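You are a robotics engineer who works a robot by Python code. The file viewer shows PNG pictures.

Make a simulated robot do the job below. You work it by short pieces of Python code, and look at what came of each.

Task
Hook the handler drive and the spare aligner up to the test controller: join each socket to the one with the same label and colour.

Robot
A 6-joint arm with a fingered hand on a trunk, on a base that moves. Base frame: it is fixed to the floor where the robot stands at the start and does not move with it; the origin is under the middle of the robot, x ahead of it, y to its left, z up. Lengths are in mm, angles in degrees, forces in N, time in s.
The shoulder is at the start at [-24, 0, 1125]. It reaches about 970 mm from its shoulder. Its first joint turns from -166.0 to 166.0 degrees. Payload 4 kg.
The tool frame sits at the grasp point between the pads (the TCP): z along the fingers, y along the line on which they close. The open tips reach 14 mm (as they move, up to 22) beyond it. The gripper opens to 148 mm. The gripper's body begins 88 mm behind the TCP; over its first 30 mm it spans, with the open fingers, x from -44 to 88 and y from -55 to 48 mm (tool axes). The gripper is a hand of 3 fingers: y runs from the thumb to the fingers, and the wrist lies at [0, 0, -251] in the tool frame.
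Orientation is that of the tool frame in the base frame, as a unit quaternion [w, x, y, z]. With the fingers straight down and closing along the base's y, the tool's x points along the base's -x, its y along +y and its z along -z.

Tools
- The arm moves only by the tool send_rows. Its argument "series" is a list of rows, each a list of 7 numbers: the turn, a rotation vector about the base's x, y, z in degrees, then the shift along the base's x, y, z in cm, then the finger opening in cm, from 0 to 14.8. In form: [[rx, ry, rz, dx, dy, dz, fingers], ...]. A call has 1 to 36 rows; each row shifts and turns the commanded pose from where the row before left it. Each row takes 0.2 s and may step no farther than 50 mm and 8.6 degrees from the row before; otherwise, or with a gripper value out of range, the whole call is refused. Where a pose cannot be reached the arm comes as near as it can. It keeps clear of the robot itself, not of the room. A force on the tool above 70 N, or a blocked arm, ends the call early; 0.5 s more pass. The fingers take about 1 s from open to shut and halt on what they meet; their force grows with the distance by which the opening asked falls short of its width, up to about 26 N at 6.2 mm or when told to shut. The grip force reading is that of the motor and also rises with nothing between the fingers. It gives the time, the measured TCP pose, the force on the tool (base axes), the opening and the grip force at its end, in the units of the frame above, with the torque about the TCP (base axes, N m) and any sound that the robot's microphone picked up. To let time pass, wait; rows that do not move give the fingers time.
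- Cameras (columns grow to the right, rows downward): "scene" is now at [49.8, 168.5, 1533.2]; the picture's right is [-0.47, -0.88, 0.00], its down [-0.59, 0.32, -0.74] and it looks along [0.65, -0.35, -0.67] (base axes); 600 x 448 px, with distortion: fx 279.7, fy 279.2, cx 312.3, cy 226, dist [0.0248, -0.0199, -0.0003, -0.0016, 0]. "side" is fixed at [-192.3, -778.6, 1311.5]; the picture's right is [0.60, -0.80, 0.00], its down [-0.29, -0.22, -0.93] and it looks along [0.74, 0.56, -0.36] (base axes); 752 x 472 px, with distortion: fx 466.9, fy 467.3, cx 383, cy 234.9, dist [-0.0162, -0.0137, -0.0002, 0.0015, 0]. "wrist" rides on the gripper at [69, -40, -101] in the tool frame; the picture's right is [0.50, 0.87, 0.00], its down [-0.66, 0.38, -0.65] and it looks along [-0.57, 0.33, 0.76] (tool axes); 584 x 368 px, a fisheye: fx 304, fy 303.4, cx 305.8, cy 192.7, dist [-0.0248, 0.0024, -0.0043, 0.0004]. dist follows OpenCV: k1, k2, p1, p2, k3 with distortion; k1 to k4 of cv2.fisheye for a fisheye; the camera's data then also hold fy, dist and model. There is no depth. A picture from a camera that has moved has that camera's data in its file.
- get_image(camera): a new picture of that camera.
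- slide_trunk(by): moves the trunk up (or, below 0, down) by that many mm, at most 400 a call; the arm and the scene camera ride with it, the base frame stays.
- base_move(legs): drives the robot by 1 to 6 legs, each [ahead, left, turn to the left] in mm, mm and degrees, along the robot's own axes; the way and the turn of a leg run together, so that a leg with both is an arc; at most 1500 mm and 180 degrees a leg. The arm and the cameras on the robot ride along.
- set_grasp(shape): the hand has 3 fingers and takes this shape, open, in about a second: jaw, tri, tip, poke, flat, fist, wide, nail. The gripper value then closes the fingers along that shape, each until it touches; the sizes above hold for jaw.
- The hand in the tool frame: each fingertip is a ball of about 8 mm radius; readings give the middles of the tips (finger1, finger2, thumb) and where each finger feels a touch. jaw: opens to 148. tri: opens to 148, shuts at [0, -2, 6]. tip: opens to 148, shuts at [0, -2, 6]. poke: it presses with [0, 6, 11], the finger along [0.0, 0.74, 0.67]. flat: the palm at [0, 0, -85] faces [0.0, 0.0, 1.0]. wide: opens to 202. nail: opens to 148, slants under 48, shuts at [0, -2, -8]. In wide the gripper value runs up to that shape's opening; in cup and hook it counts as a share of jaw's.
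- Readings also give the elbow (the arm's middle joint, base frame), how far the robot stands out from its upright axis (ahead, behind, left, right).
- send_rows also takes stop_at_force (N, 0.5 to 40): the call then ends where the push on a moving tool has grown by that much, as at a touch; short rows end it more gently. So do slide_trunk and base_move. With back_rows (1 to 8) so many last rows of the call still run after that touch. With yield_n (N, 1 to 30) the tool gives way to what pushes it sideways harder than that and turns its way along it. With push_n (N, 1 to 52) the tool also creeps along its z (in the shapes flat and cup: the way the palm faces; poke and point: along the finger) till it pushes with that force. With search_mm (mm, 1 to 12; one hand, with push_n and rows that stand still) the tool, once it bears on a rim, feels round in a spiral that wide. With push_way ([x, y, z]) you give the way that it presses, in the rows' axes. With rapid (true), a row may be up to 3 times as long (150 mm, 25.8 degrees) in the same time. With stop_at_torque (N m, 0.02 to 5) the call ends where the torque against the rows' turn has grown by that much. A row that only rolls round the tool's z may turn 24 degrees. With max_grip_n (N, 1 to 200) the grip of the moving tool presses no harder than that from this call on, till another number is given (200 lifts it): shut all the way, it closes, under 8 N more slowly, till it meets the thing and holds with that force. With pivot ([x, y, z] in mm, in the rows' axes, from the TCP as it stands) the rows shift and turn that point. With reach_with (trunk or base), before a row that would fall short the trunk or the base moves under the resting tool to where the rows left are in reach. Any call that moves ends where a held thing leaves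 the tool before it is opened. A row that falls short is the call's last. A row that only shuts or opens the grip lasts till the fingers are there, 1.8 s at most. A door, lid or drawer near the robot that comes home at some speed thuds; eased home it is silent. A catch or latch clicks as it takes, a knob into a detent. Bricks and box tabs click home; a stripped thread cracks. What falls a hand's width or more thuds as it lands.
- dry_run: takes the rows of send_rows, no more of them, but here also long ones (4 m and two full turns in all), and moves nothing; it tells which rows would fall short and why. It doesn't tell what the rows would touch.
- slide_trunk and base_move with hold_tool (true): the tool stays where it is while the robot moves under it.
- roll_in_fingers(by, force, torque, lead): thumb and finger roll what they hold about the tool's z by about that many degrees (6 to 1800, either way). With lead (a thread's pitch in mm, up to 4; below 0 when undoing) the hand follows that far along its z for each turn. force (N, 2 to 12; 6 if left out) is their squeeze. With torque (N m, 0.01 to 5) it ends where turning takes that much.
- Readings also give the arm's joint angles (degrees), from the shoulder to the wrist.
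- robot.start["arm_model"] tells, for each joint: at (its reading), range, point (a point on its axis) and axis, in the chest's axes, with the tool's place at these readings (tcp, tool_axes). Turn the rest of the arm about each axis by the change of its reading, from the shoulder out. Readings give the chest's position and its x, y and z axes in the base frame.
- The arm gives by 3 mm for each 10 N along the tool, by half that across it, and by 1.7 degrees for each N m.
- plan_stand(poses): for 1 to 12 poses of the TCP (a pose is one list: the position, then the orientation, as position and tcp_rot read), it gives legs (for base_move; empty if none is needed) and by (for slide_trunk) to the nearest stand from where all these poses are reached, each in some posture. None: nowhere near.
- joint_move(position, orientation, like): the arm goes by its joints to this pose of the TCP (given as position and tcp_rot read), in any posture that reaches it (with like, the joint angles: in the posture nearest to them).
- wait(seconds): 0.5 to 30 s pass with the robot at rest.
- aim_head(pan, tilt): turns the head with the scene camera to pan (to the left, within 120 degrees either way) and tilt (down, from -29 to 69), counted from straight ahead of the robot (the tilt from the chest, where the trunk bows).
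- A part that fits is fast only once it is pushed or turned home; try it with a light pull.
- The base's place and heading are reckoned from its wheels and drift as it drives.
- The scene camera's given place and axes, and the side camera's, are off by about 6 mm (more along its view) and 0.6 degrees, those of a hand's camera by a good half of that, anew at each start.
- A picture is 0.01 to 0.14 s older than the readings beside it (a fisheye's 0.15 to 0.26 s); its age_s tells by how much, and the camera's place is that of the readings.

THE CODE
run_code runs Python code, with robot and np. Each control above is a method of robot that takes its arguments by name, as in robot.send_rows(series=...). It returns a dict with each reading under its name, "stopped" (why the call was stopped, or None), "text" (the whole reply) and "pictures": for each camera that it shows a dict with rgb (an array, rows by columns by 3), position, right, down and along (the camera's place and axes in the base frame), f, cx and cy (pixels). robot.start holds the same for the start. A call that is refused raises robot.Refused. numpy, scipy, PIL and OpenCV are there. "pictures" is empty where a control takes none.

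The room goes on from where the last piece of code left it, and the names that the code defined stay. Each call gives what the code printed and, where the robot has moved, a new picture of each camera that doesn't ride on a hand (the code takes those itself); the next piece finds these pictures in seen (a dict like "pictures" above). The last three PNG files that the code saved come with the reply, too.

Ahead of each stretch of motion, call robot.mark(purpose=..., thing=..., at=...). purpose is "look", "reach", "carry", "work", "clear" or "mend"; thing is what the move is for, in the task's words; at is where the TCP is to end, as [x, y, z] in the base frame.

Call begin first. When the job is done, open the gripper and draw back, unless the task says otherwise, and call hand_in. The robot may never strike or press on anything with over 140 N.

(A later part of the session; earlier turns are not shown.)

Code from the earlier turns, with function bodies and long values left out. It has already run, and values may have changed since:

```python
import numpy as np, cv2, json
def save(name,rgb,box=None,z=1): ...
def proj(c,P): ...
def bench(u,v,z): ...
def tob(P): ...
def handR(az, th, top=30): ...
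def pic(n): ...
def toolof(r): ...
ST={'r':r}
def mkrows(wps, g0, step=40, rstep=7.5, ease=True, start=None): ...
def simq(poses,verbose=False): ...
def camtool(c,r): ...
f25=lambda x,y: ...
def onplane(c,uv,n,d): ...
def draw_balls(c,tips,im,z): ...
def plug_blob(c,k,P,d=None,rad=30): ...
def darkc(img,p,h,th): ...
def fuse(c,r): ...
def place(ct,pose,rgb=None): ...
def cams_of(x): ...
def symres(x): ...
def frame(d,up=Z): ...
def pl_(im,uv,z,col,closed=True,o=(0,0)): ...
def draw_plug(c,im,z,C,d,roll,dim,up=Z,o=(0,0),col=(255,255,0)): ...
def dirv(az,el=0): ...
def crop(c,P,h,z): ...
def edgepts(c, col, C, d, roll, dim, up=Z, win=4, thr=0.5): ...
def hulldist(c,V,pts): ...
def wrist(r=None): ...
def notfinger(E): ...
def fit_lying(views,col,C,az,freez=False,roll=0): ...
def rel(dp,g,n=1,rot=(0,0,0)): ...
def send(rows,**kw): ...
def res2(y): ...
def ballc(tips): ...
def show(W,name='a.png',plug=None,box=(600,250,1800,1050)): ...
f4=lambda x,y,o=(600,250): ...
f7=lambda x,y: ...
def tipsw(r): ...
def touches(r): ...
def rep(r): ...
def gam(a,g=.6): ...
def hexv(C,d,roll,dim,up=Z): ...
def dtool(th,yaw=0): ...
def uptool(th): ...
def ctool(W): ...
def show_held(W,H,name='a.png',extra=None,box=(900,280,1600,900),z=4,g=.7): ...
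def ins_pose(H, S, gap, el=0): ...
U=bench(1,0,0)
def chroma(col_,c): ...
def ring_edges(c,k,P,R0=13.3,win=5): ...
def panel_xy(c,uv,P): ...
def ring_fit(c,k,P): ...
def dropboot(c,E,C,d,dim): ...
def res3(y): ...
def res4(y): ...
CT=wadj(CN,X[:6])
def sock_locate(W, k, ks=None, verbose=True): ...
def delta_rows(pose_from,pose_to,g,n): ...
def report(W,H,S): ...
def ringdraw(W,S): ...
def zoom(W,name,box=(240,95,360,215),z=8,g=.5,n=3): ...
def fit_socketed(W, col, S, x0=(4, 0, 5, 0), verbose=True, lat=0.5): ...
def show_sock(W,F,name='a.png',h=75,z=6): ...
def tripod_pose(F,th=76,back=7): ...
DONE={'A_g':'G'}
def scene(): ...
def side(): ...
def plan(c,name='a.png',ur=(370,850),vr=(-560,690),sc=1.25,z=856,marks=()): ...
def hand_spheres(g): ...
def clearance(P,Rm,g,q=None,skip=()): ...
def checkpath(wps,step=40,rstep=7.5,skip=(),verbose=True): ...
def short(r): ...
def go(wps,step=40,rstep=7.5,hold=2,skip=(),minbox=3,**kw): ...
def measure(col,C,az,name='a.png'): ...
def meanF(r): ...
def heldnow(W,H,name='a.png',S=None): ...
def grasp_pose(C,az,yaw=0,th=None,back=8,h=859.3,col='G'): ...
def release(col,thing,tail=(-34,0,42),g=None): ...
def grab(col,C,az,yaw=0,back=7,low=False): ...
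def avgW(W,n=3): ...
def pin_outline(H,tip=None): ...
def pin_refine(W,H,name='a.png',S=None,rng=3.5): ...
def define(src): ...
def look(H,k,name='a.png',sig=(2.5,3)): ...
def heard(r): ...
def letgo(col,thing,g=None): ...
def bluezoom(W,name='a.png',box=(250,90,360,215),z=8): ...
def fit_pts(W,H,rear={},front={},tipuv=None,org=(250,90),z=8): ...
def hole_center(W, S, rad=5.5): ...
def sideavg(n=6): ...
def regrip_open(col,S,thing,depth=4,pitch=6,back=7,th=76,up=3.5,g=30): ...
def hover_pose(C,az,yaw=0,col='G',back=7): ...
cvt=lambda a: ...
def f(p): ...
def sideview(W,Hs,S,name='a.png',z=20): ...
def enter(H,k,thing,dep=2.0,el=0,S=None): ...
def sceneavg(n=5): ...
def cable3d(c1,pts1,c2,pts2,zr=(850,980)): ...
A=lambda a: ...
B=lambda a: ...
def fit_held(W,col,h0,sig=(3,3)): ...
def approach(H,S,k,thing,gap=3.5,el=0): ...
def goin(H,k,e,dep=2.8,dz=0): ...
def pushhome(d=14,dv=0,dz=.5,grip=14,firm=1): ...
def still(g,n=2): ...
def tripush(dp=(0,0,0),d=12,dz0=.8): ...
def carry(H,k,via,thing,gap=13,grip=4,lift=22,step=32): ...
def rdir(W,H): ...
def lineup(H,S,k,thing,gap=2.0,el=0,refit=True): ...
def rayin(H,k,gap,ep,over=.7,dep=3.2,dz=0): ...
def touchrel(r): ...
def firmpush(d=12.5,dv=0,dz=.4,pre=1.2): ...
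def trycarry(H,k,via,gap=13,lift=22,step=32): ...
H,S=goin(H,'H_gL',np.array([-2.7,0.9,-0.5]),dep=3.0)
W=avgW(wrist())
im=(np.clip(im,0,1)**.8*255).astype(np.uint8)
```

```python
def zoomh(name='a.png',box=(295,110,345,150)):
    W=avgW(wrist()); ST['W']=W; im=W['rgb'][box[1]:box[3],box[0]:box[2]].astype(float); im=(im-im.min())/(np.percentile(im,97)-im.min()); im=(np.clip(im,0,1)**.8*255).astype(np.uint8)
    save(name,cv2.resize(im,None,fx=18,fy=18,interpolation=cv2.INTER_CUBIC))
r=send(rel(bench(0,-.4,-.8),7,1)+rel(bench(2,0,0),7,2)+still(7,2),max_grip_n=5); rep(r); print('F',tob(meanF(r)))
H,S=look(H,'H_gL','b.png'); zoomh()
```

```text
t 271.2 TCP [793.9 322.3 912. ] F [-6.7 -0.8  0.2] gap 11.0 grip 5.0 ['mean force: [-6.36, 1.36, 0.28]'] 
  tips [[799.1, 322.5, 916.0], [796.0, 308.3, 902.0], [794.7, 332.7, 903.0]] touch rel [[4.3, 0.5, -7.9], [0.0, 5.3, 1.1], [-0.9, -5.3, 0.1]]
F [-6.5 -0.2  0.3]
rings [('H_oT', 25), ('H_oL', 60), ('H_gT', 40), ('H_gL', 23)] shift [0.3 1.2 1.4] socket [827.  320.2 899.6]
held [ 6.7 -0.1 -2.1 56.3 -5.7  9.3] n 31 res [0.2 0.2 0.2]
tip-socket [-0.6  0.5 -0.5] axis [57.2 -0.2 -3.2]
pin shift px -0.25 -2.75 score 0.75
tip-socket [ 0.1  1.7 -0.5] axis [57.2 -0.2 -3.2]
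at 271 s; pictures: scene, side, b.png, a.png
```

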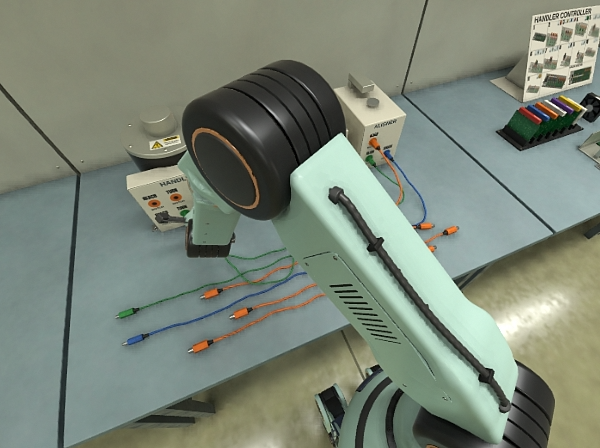

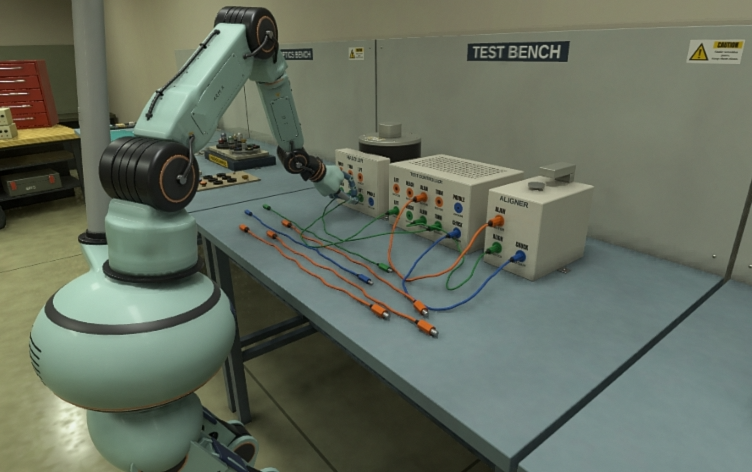

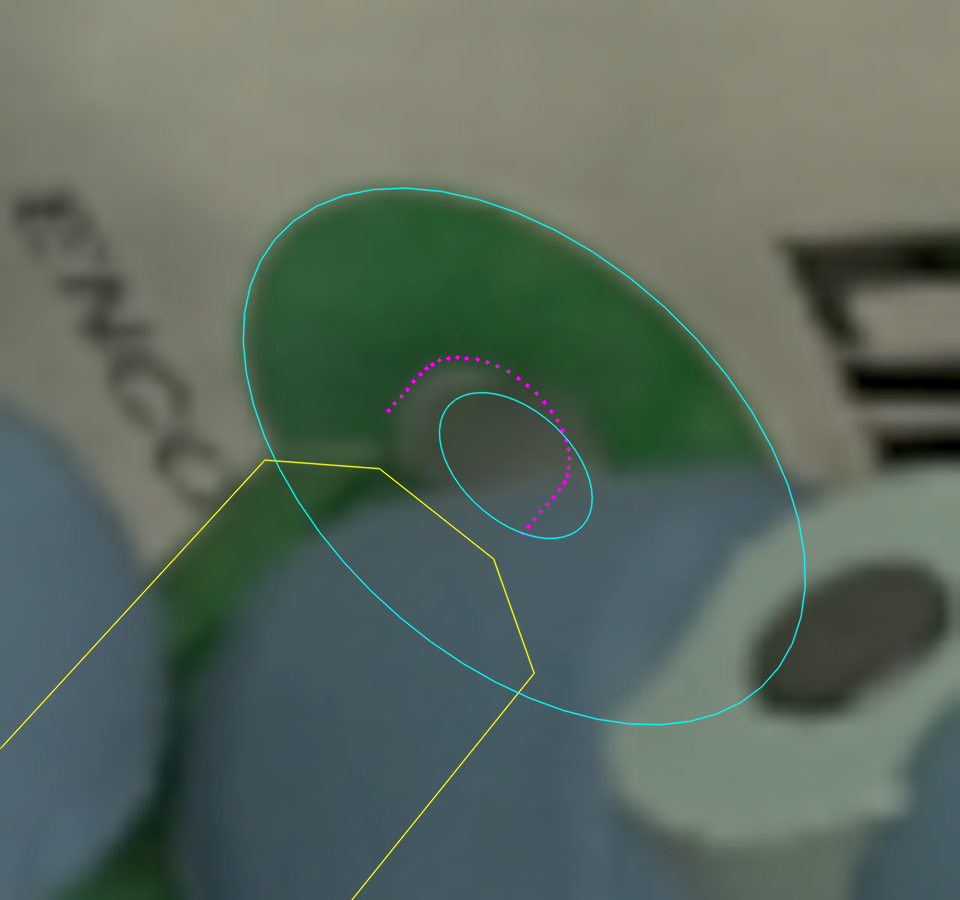

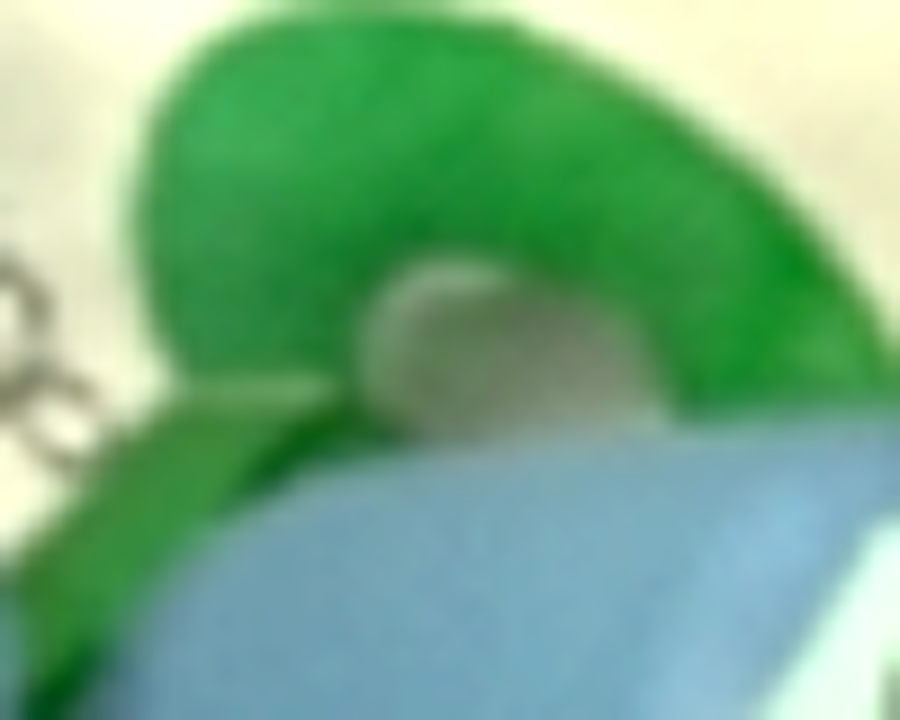

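```python
robot.mark(purpose='mend',thing='green LIFT plug into the handler',at=[float(a) for a in toolof(ST['r'])[0]+U*3])
r=send(rel(bench(-4,0,0),7,1)+rel(bench(-.3,-.5,-.6),7,1)+still(7,2),max_grip_n=4); rep(r); print('F',tob(meanF(r)))
H,S=look(H,'H_gL','b.png'); zoomh()
```

```text
t 272.2 TCP [792.7 321.6 913.4] F [ 0.2 -1.1  0.8] gap 10.6 grip 2.9 ['mean force: [0.12, 0.07, 0.08]'] 
  tips [[800.4, 322.5, 917.1], [794.6, 306.6, 904.5], [792.8, 333.2, 904.3]] touch rel [None, [-0.1, 6.9, 0.7], [0.4, -6.2, -0.1]]
F [0.1 0.1 0.1]
rings [('H_oT', 23), ('H_oL', 60), ('H_gT', 38), ('H_gL', 24)] shift [-0.2  1.   1.3] socket [826.6 319.9 899.4]
held [ 8.3 -0.  -2.3 57.  -4.9  8.9] n 31 res [0.3 0.2 0.2]
tip-socket [-1.1  0.6 -0.4] axis [57.2  0.4 -3.8]
pin shift px 0.25 -2.75 score 0.89
tip-socket [-0.2  1.7 -0.3] axis [57.2  0.4 -3.8]
at 272 s; pictures: scene, side, b.png, a.png
```

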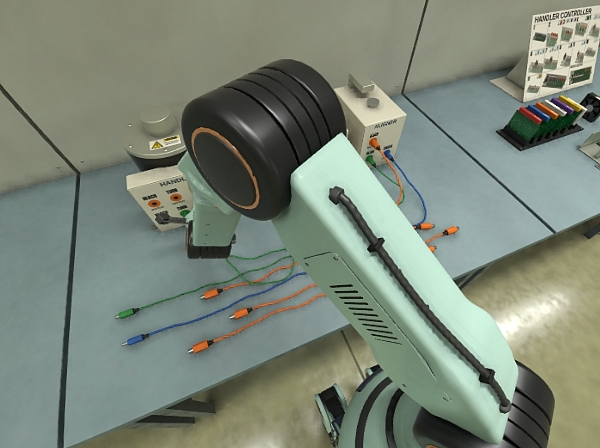

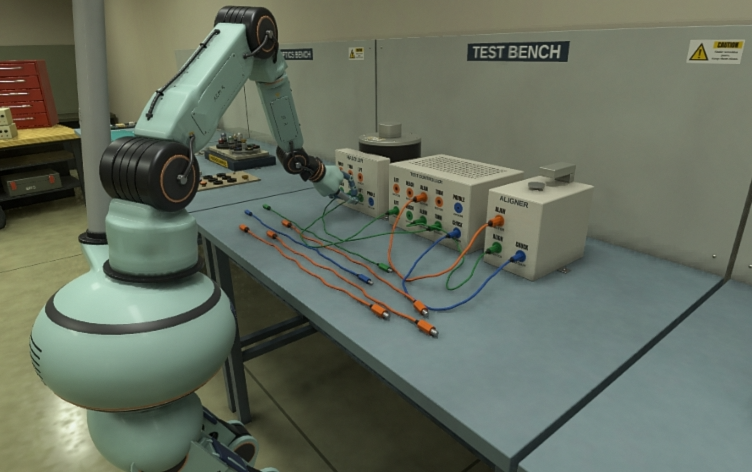

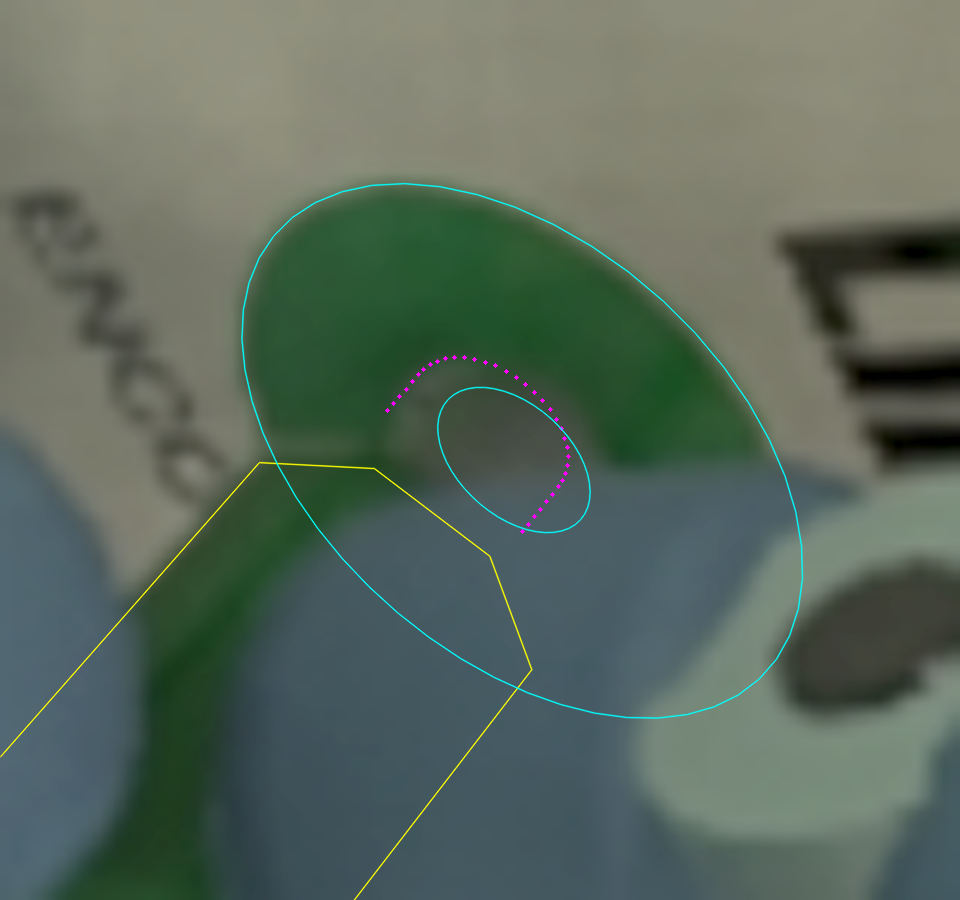

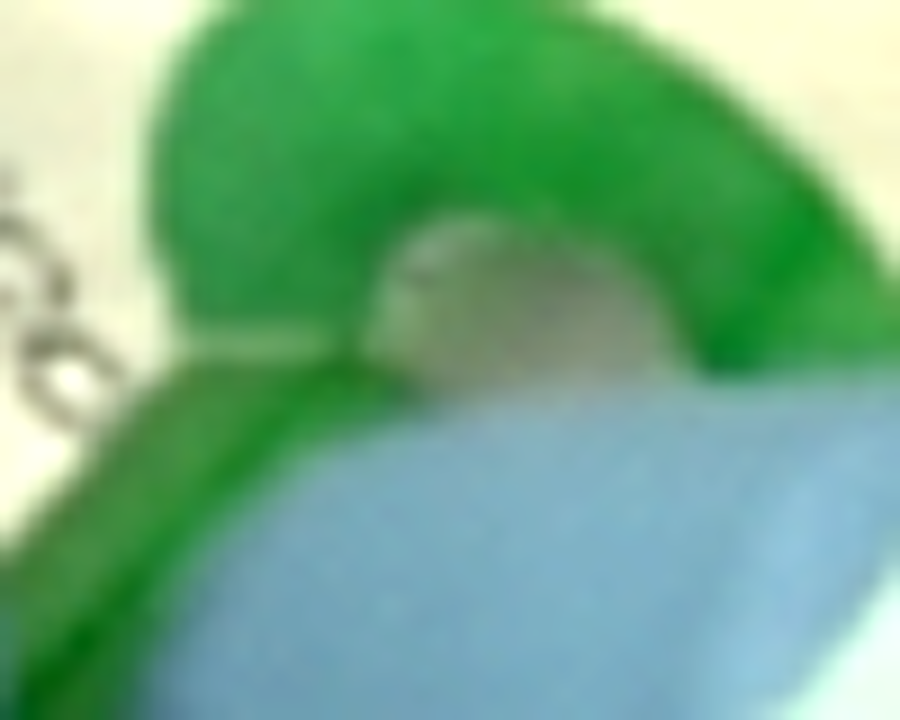

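```python
robot.mark(purpose='work',thing='green LIFT plug into the handler',at=[float(a) for a in toolof(ST['r'])[0]+U*9])
r=send(rel(bench(-.2,-1.0,-2.1),7,1)+still(7,1)+rel(bench(3.4,0,0),7,3)+still(7,2),max_grip_n=4); rep(r); print('F',tob(meanF(r)))
H,S=look(H,'H_gL','b.png'); zoomh()
```

```text
t 273.7 TCP [795.2 319.5 909.6] F [-3.2 -0.8 -0.7] gap 11.5 grip 3.0 ['mean force: [-3.08, 0.23, 0.11]'] 
  tips [[802.9, 320.4, 913.3], [797.0, 305.9, 900.5], [795.7, 330.5, 900.6]] touch rel [None, [-0.1, 5.7, 0.4], [-0.7, -5.4, -0.5]]
F [-3.  -0.5  0.1]
rings [('H_oL', 60), ('H_gT', 34), ('H_gL', 24)] shift [0.4 1.3 0.4] socket [827.2 320.3 898.5]
held [ 7.3 -0.1 -2.4 57.5 -5.2  8.8] n 33 res [0.2 0.2 0.2]
tip-socket [ 0.9 -1.3 -3. ] axis [57.1  0.2 -4.3]
pin shift px 3.5 -2.75 score 0.77
tip-socket [ 2.6 -0.9 -1.7] axis [57.1  0.2 -4.3]
at 274 s; pictures: scene, side, b.png, a.png
```

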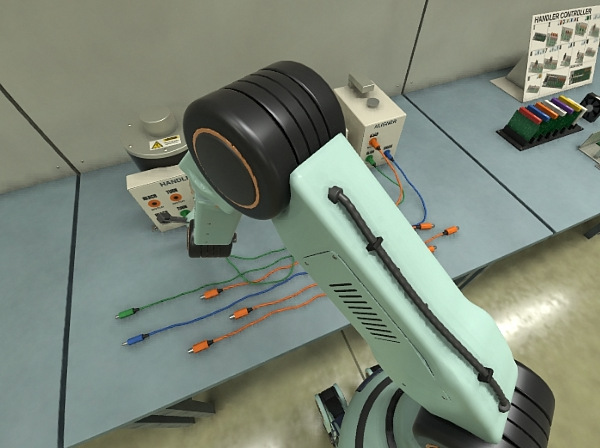

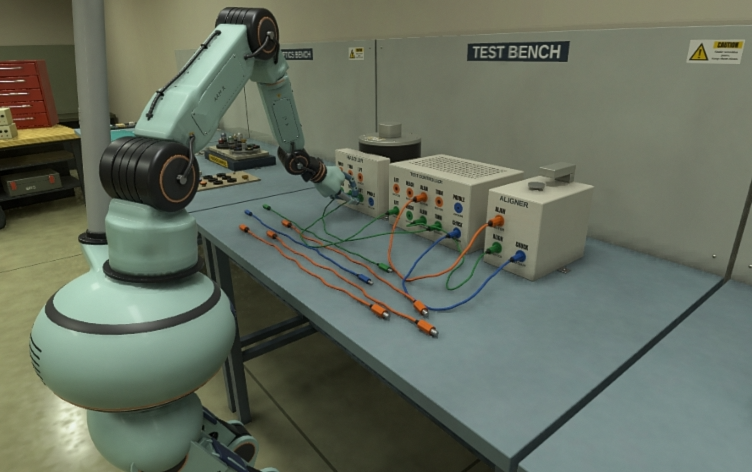

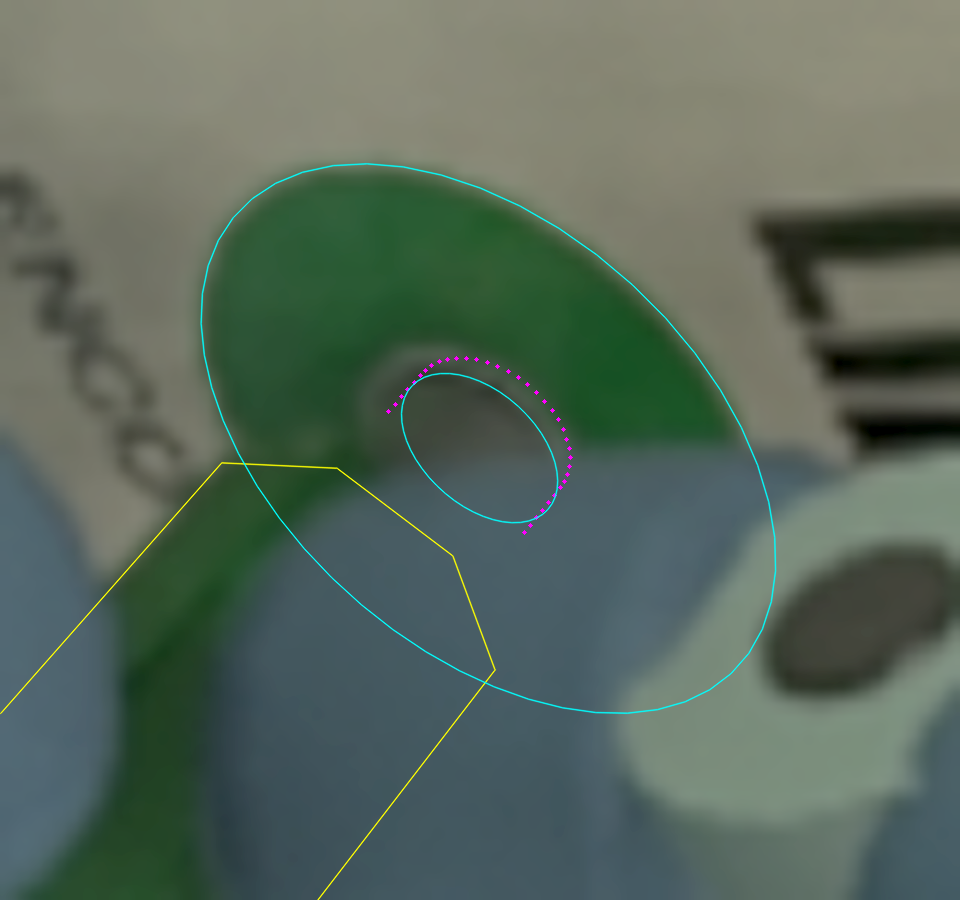

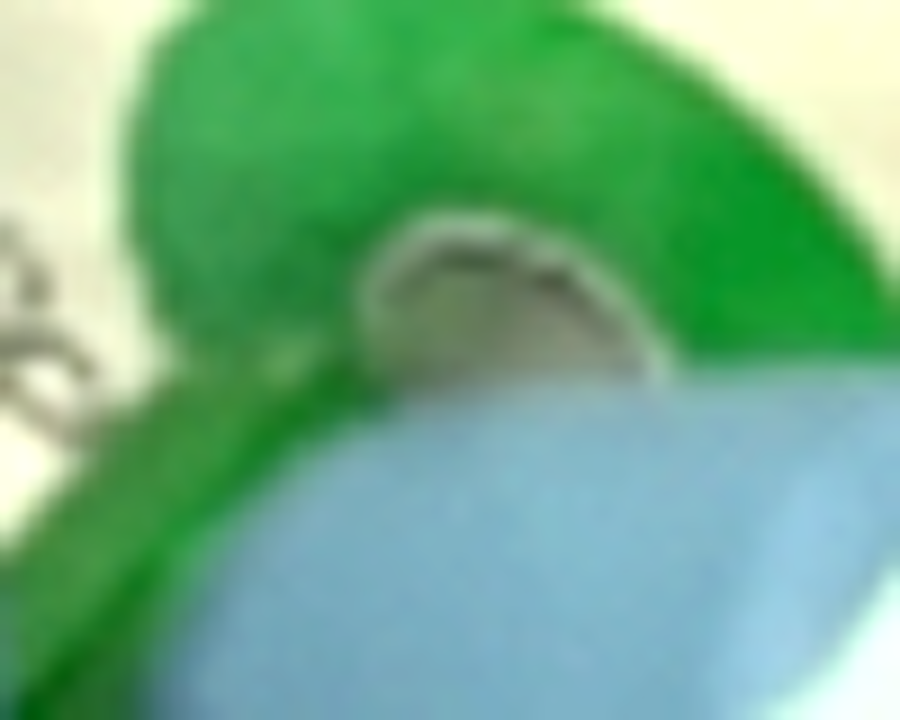

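```python
r=firmpush(12.5,0,0.3)
```

```text
t 274.4 TCP [796.7 320.3 910.8] F [-4.2 -0.3  1.3] gap 10.5 grip 10.0 ['mean force: [-3.52, 0.36, 0.94]'] 
  tips [[802.4, 321.2, 914.8], [798.5, 306.7, 901.7], [797.3, 331.3, 901.8]] touch rel [[4.4, -0.1, -9.0], [-1.0, 4.0, -0.2], [0.2, -5.6, -0.0]]
F [-3.5 -0.5  0.9]
t 276.4 TCP [805.3 320.9 912.4] F [-11.3  -0.3   3.3] gap 11.1 grip 11.6 ['mean force: [-10.71, 2.97, 2.99]', 'heard: snap'] 
  tips [[809.3, 322.0, 915.2], [806.3, 308.0, 903.1], [805.9, 331.9, 903.4]] touch rel [[5.3, 1.0, -7.6], [0.4, 4.8, 0.1], [-0.9, -4.8, 0.7]]
F [-11.1   0.3   3. ]
at 276 s; pictures: scene, side, b.png
```

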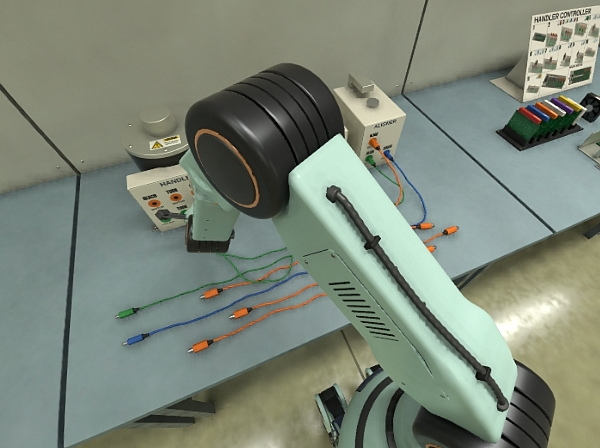

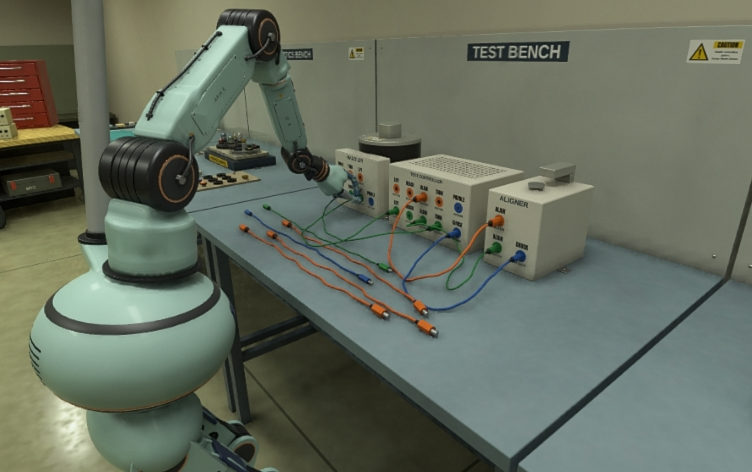

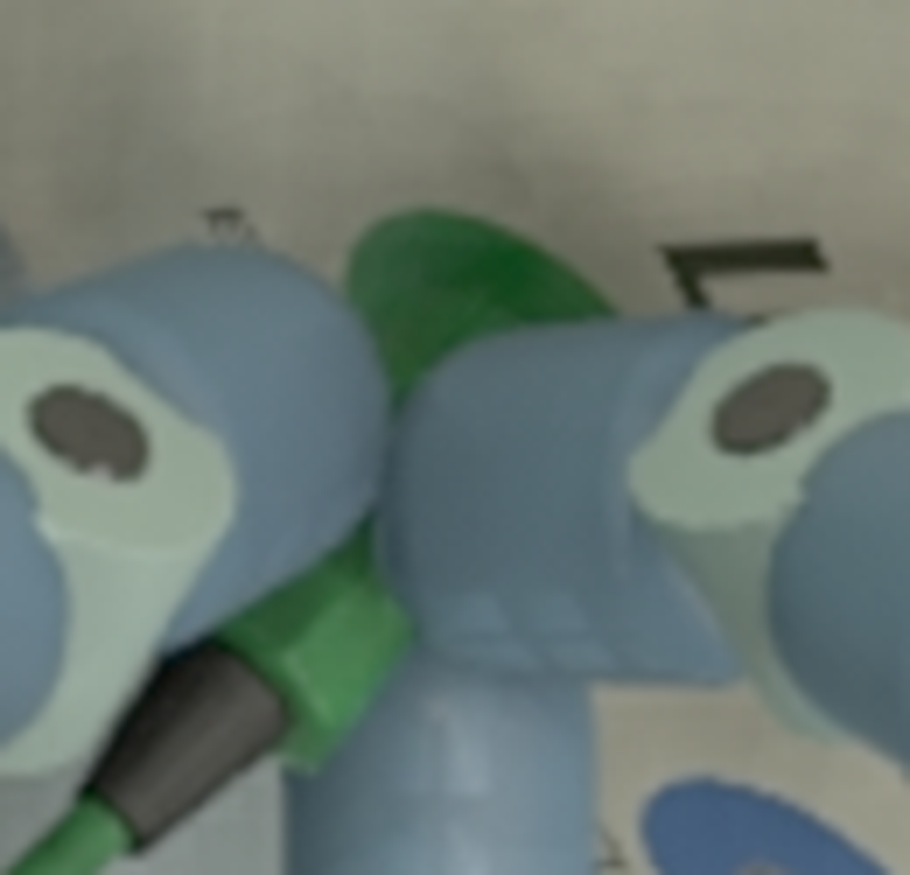

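```python
DONE['H_gL']='G'
c=sceneavg(); plan(c,'a.png'); s=sideavg(); save('b.png',cv2.resize(s['rgb'][150:380,200:560],None,fx=3.5,fy=3.5,interpolation=cv2.INTER_CUBIC))
p,res,n=fit_lying([c],'G',bench(616,548,857.4),90); print(tob(p[:3]),p[3],res,n); C,az=p[:3],p[3]
```

```text
[617.3 547.7 857.4] 91.76942188885712 0.3110765365635757 [28]
at 276 s; pictures: a.png, b.png
```

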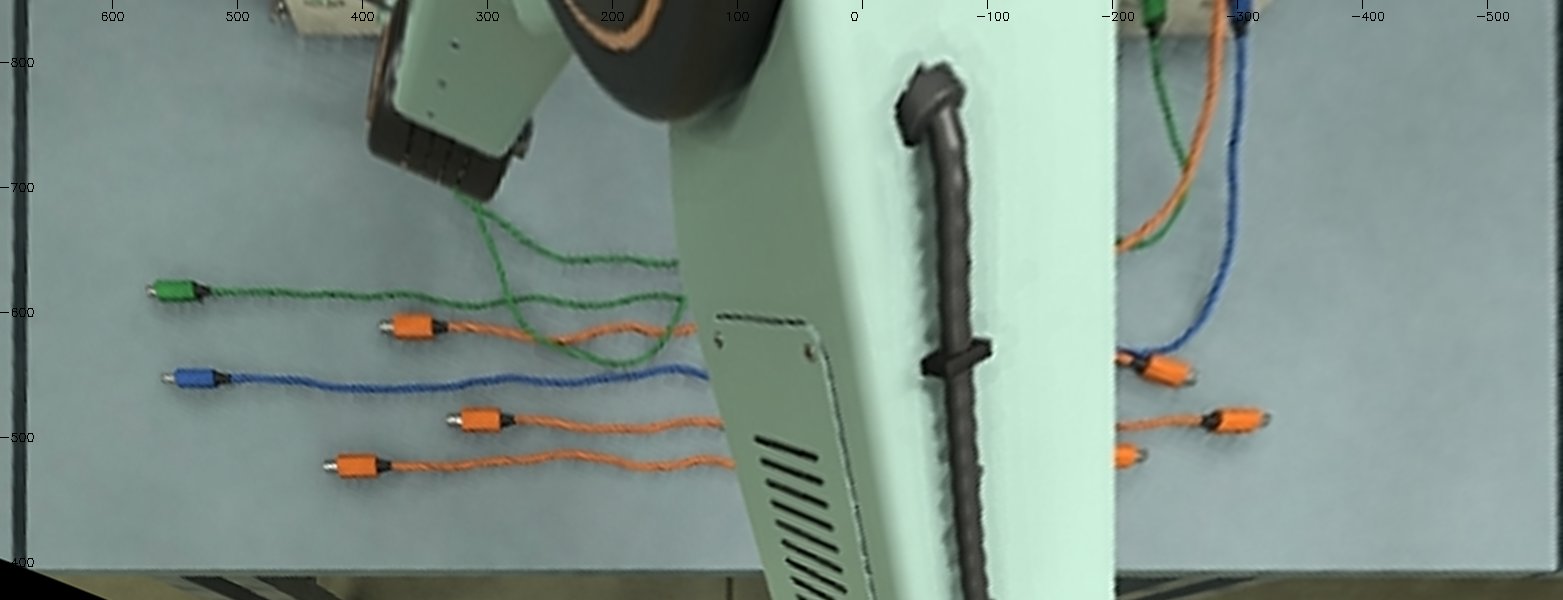

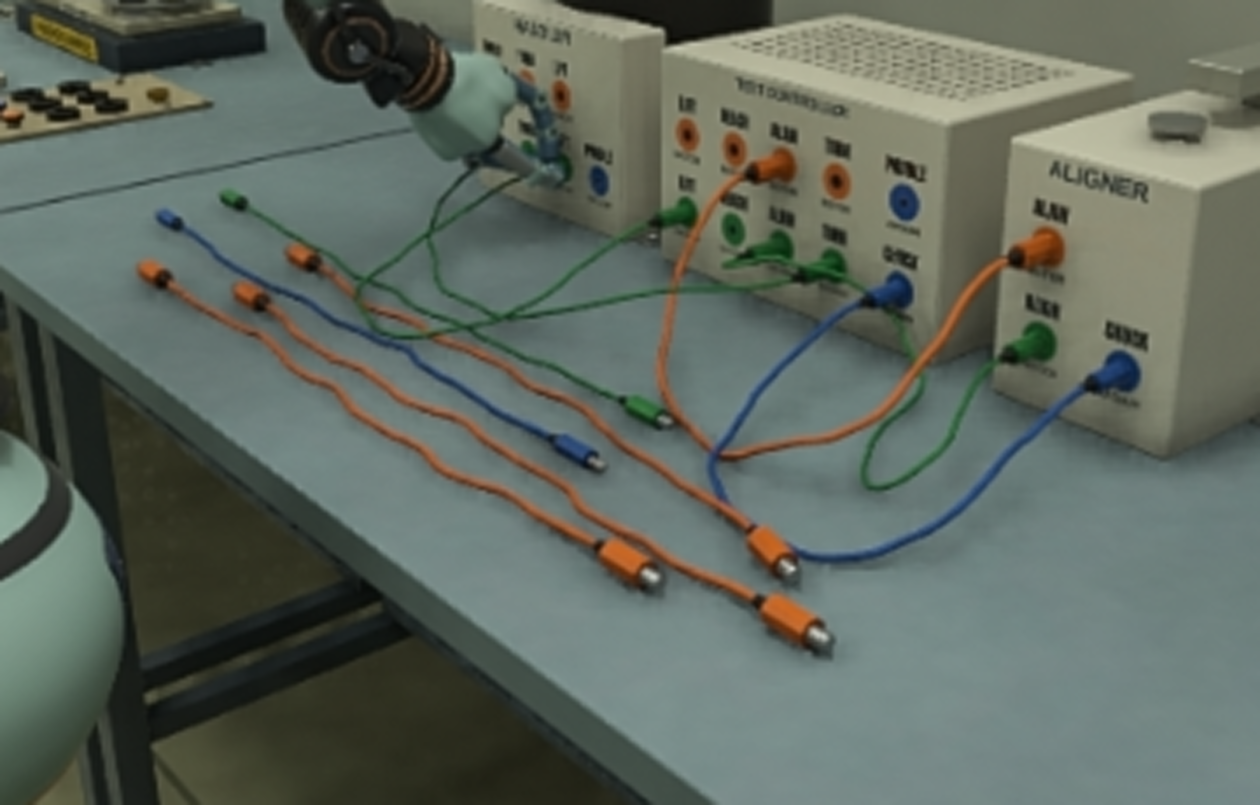

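```python
r=letgo('G','green LIFT plug at the handler'); rep(r)
ph,Rh=hover_pose(C,az,0,'G'); g=28
robot.mark(purpose='reach',thing='left plug of the green REACH lead',at=[float(a) for a in grasp_pose(C,az,0,back=7)[0]])
wps=[(bench(745,325,945),handR(4,55),g),(bench(685,400,975),handR(42,55),g),(bench(628,485,935),handR(84,55),g),(ph,Rh,g)]
def trygo(wps,step=42,rstep=8):
    rows,poses=mkrows(wps,ST['g'],step,rstep); ok=simq(poses); d=robot.dry_run(series=rows); print(ok,d['text'][:60]); return ok and 'would fall short' not in d['text']
if trygo(wps):
    r=go(wps,step=42,rstep=8); C2,az2=measure('G',C,az); save('c.png',ST['W']['rgb'],None,2)
    c=sceneavg(); plan(c,'b.png')
```

```text
t 277.7 TCP [787.2 321.  912. ] F [ 0.4 -0.1 -0.4] gap 29.9 grip 0.1 [] 
  tips [[803.8, 322.6, 925.8], [787.6, 299.8, 899.8], [783.9, 338.8, 899.5]] touch rel [None, None, None]
True every row is in reach
fingertips at the last pose, as now be
14 rows {'box': (32.6, 'row', 0, np.int64(0)), 'table': (14.4, 'row', 13, np.int64(10)), 'plug': (16.0, 'row', 0, np.int64(10), 'H_gL')} J4 -85.0 44.0 J5 -31.0 J6 36.0 92.0 maxstep 14.0
t 281.1 TCP [618.  519.3 885.2] F [-0.3 -0.5  0.6] gap 29.7 grip 0.1 ['mean force: [0.43, 0.16, 0.04]'] 
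plug [616.9 549.1 857.4] 89.5 moved [-0.4  1.4 -0. ] n 97 res 0.41
at 281 s; pictures: scene, side, a.png, c.png, b.png
```

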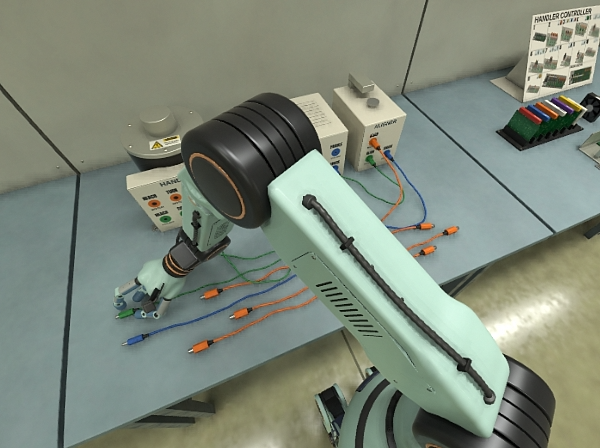

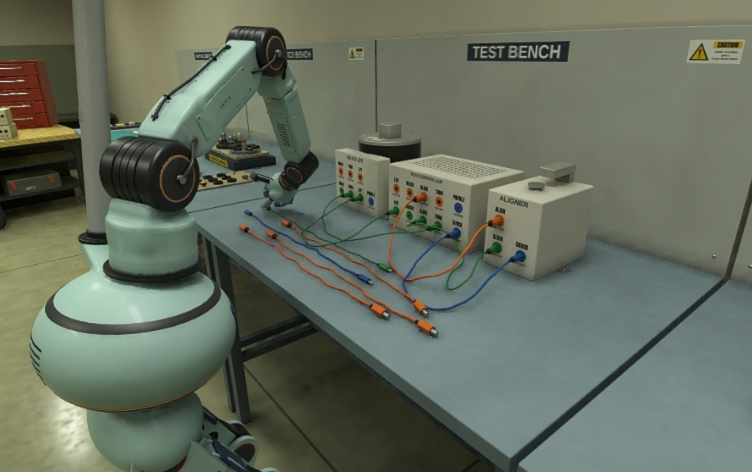

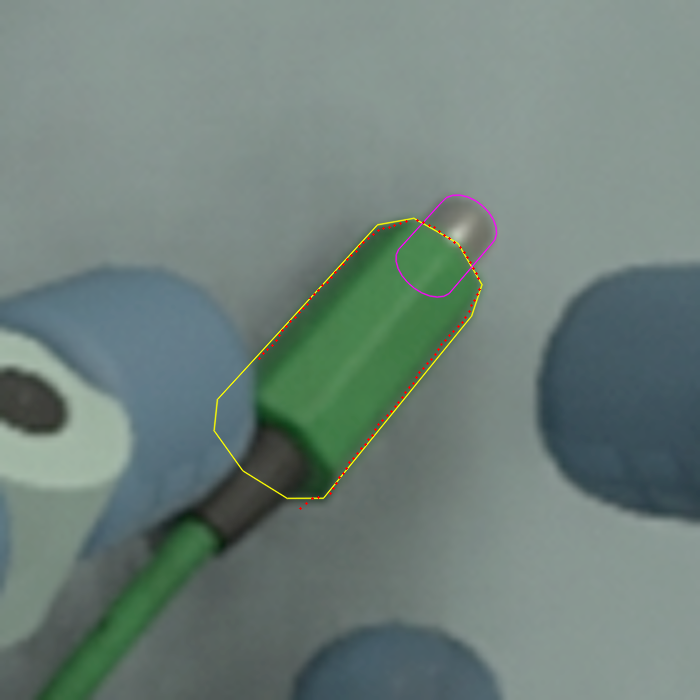

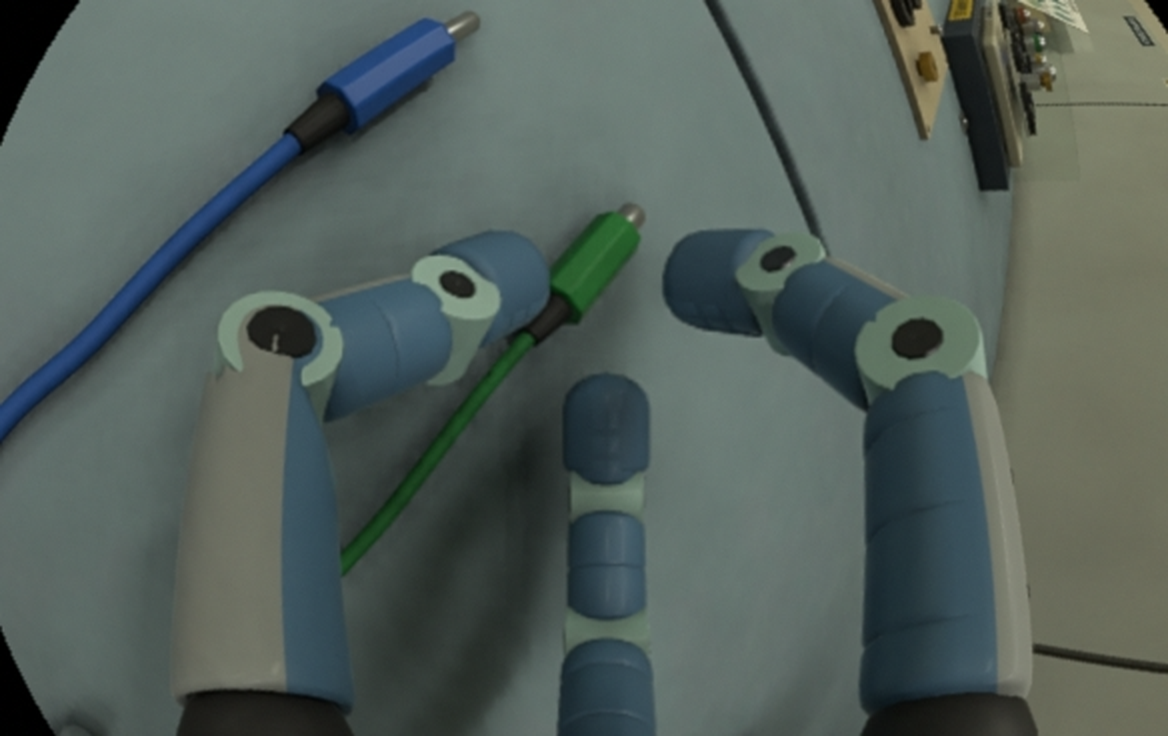

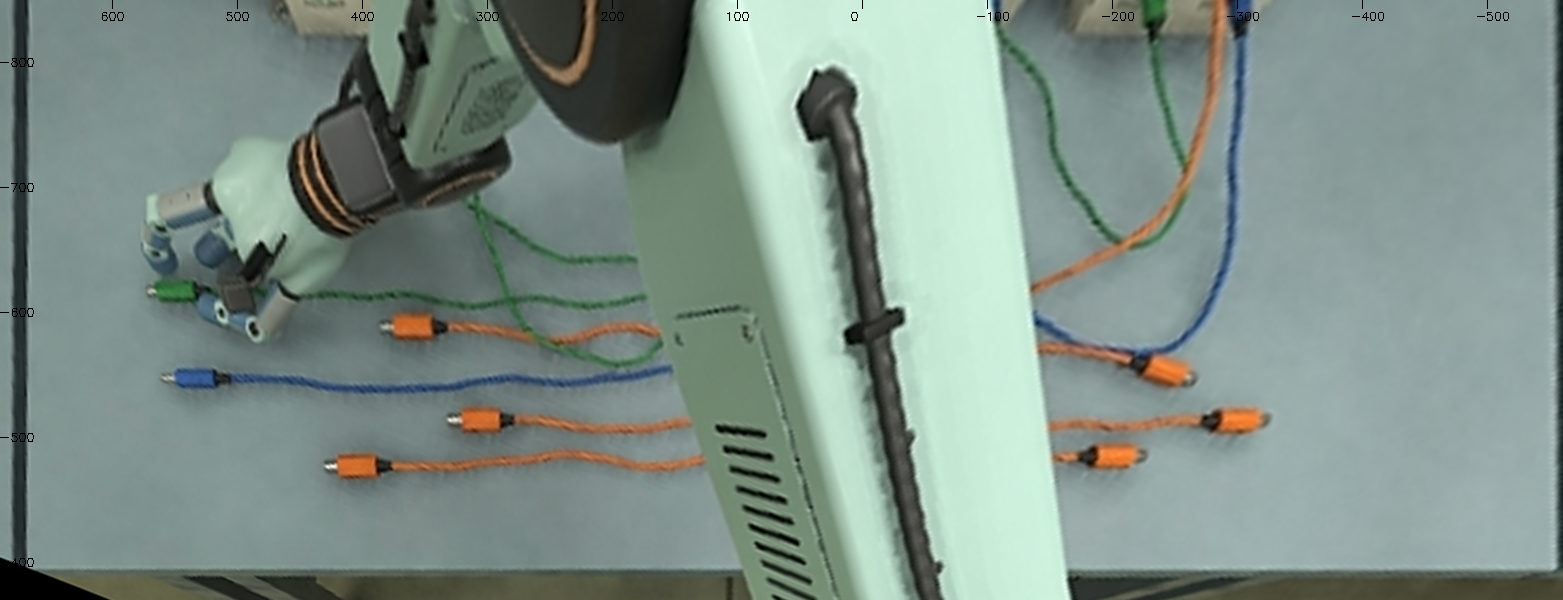

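```python
H=grab('G',C2,az2,0,back=7.5,pre=5)
```

```text
t 282.5 TCP [615.2 541.5 871. ] F [-3.  -1.1  4.9] gap 27.9 grip 0.0 ['mean force: [-2.09, 0.39, 4.56]'] 
  tips [[614.8, 559.7, 885.5], [634.1, 539.8, 858.4], [597.0, 540.1, 858.7]] touch rel [None, None, [1.0, 4.3, -9.6]]
t 283.9 TCP [615.8 541.9 868.2] F [-1.6 -0.2  3. ] gap 20.9 grip 3.6 ['mean force: [-0.94, 0.25, 2.25]'] 
  tips [[615.9, 553.1, 878.1], [630.3, 540.4, 858.4], [602.0, 542.0, 859.0]] touch rel [None, [-7.8, 0.3, 0.7], [4.3, 2.7, -5.6]]
held [ 9.9  0.1 -2.2 54.7  1.6  1.1] n 67 res [0.4 0.4 0.5]
at 284 s; pictures: scene, side, a.png, c.png
```

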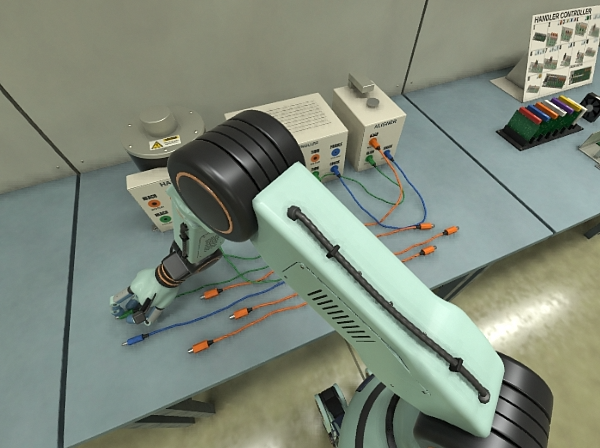

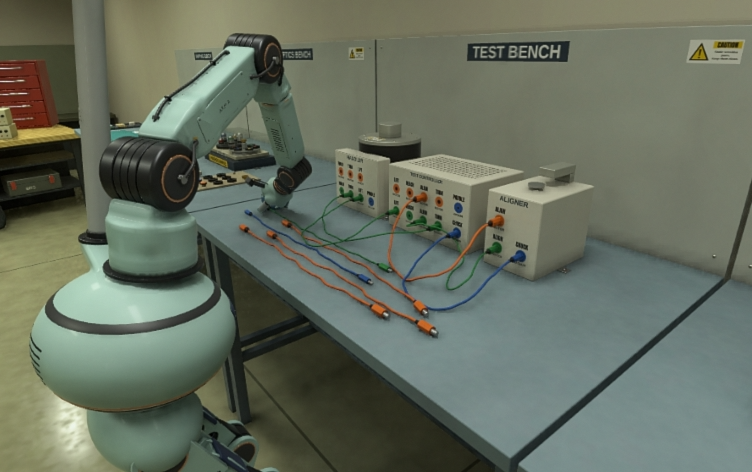

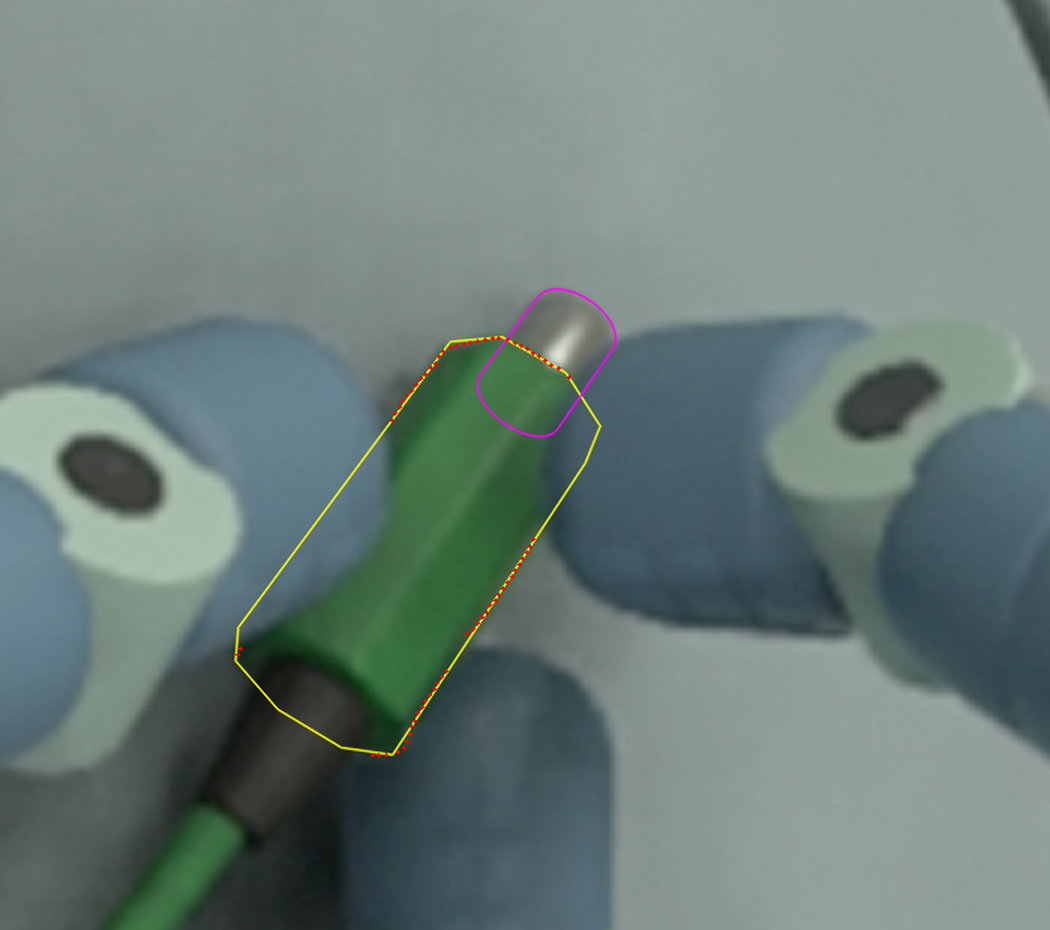

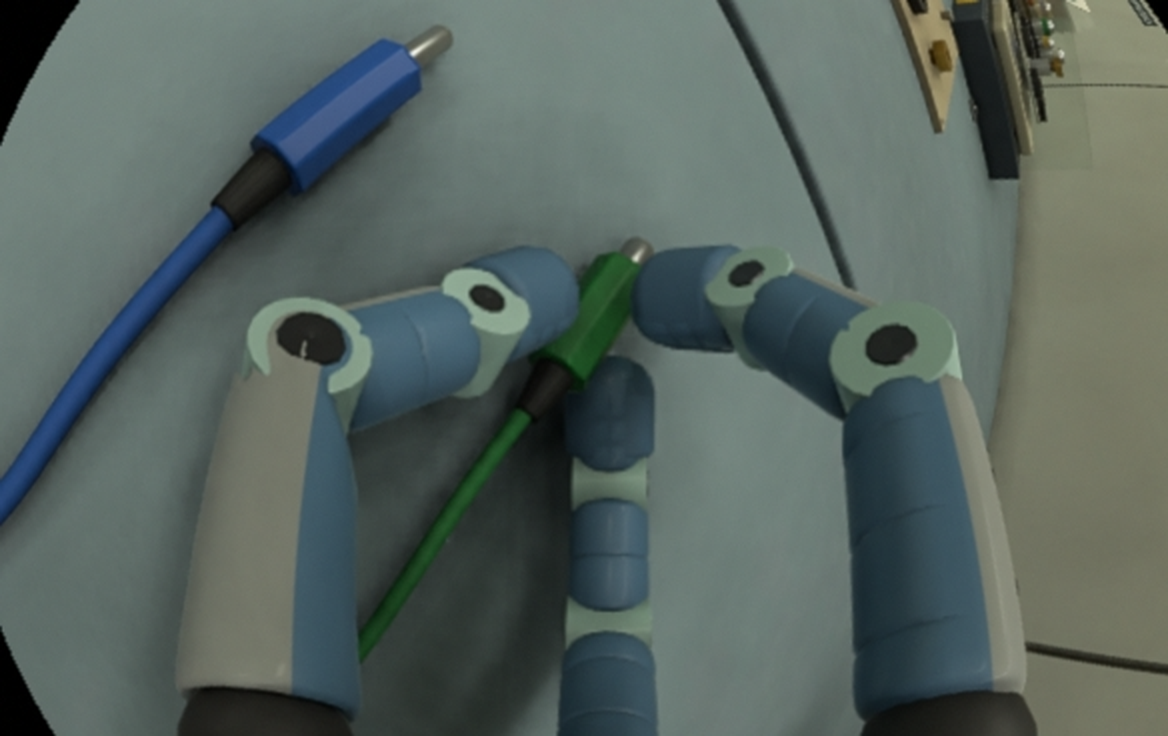

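```python
r=send(still(7,2),max_grip_n=4); rep(r)
W=wrist(); H=fit_held(W,'G',H['h']*[1,0,1,1,1,0],sig=(2,6)); show_held(W,H,'a.png'); ST['H']=H
via=[(bench(672,588,900),handR(84,55)),(bench(728,604,918),handR(74,55)),(bench(738,535,948),handR(45,55)),(bench(742,452,936),handR(12,55))]
print(trycarry(H,'H_gR',via,lift=16))
```

```text
t 284.8 TCP [616.1 541.7 868.2] F [-1.2 -0.5  1.5] gap 16.3 grip 2.8 ['mean force: [-1.14, -0.24, 1.97]'] 
  tips [[615.8, 552.6, 876.3], [630.3, 542.3, 859.9], [604.5, 542.3, 859.3]] touch rel [None, [-6.3, -0.7, -0.7], [3.7, 2.4, -4.3]]
held [ 9.1  0.1 -2.7 55.6  1.4  5. ] n 55 res [0.5 0.5 0.5]
18 rows {'box': (26.8, 'row', 17, np.int64(0)), 'table': (16.2, 'row', 0, np.int64(20)), 'plug': (23.3, 'row', 17, np.int64(13), 'H_gT')} J4 -84.0 70.0 J5 -19.0 J6 20.0 113.0 maxstep 20.0
True every row is in reach
fingertips at the last pose, as now bent (base frame): [[869.0, 223.0, 919.0], [855.0, 212.0, 903.
True
at 285 s; pictures: scene, side, a.png
```

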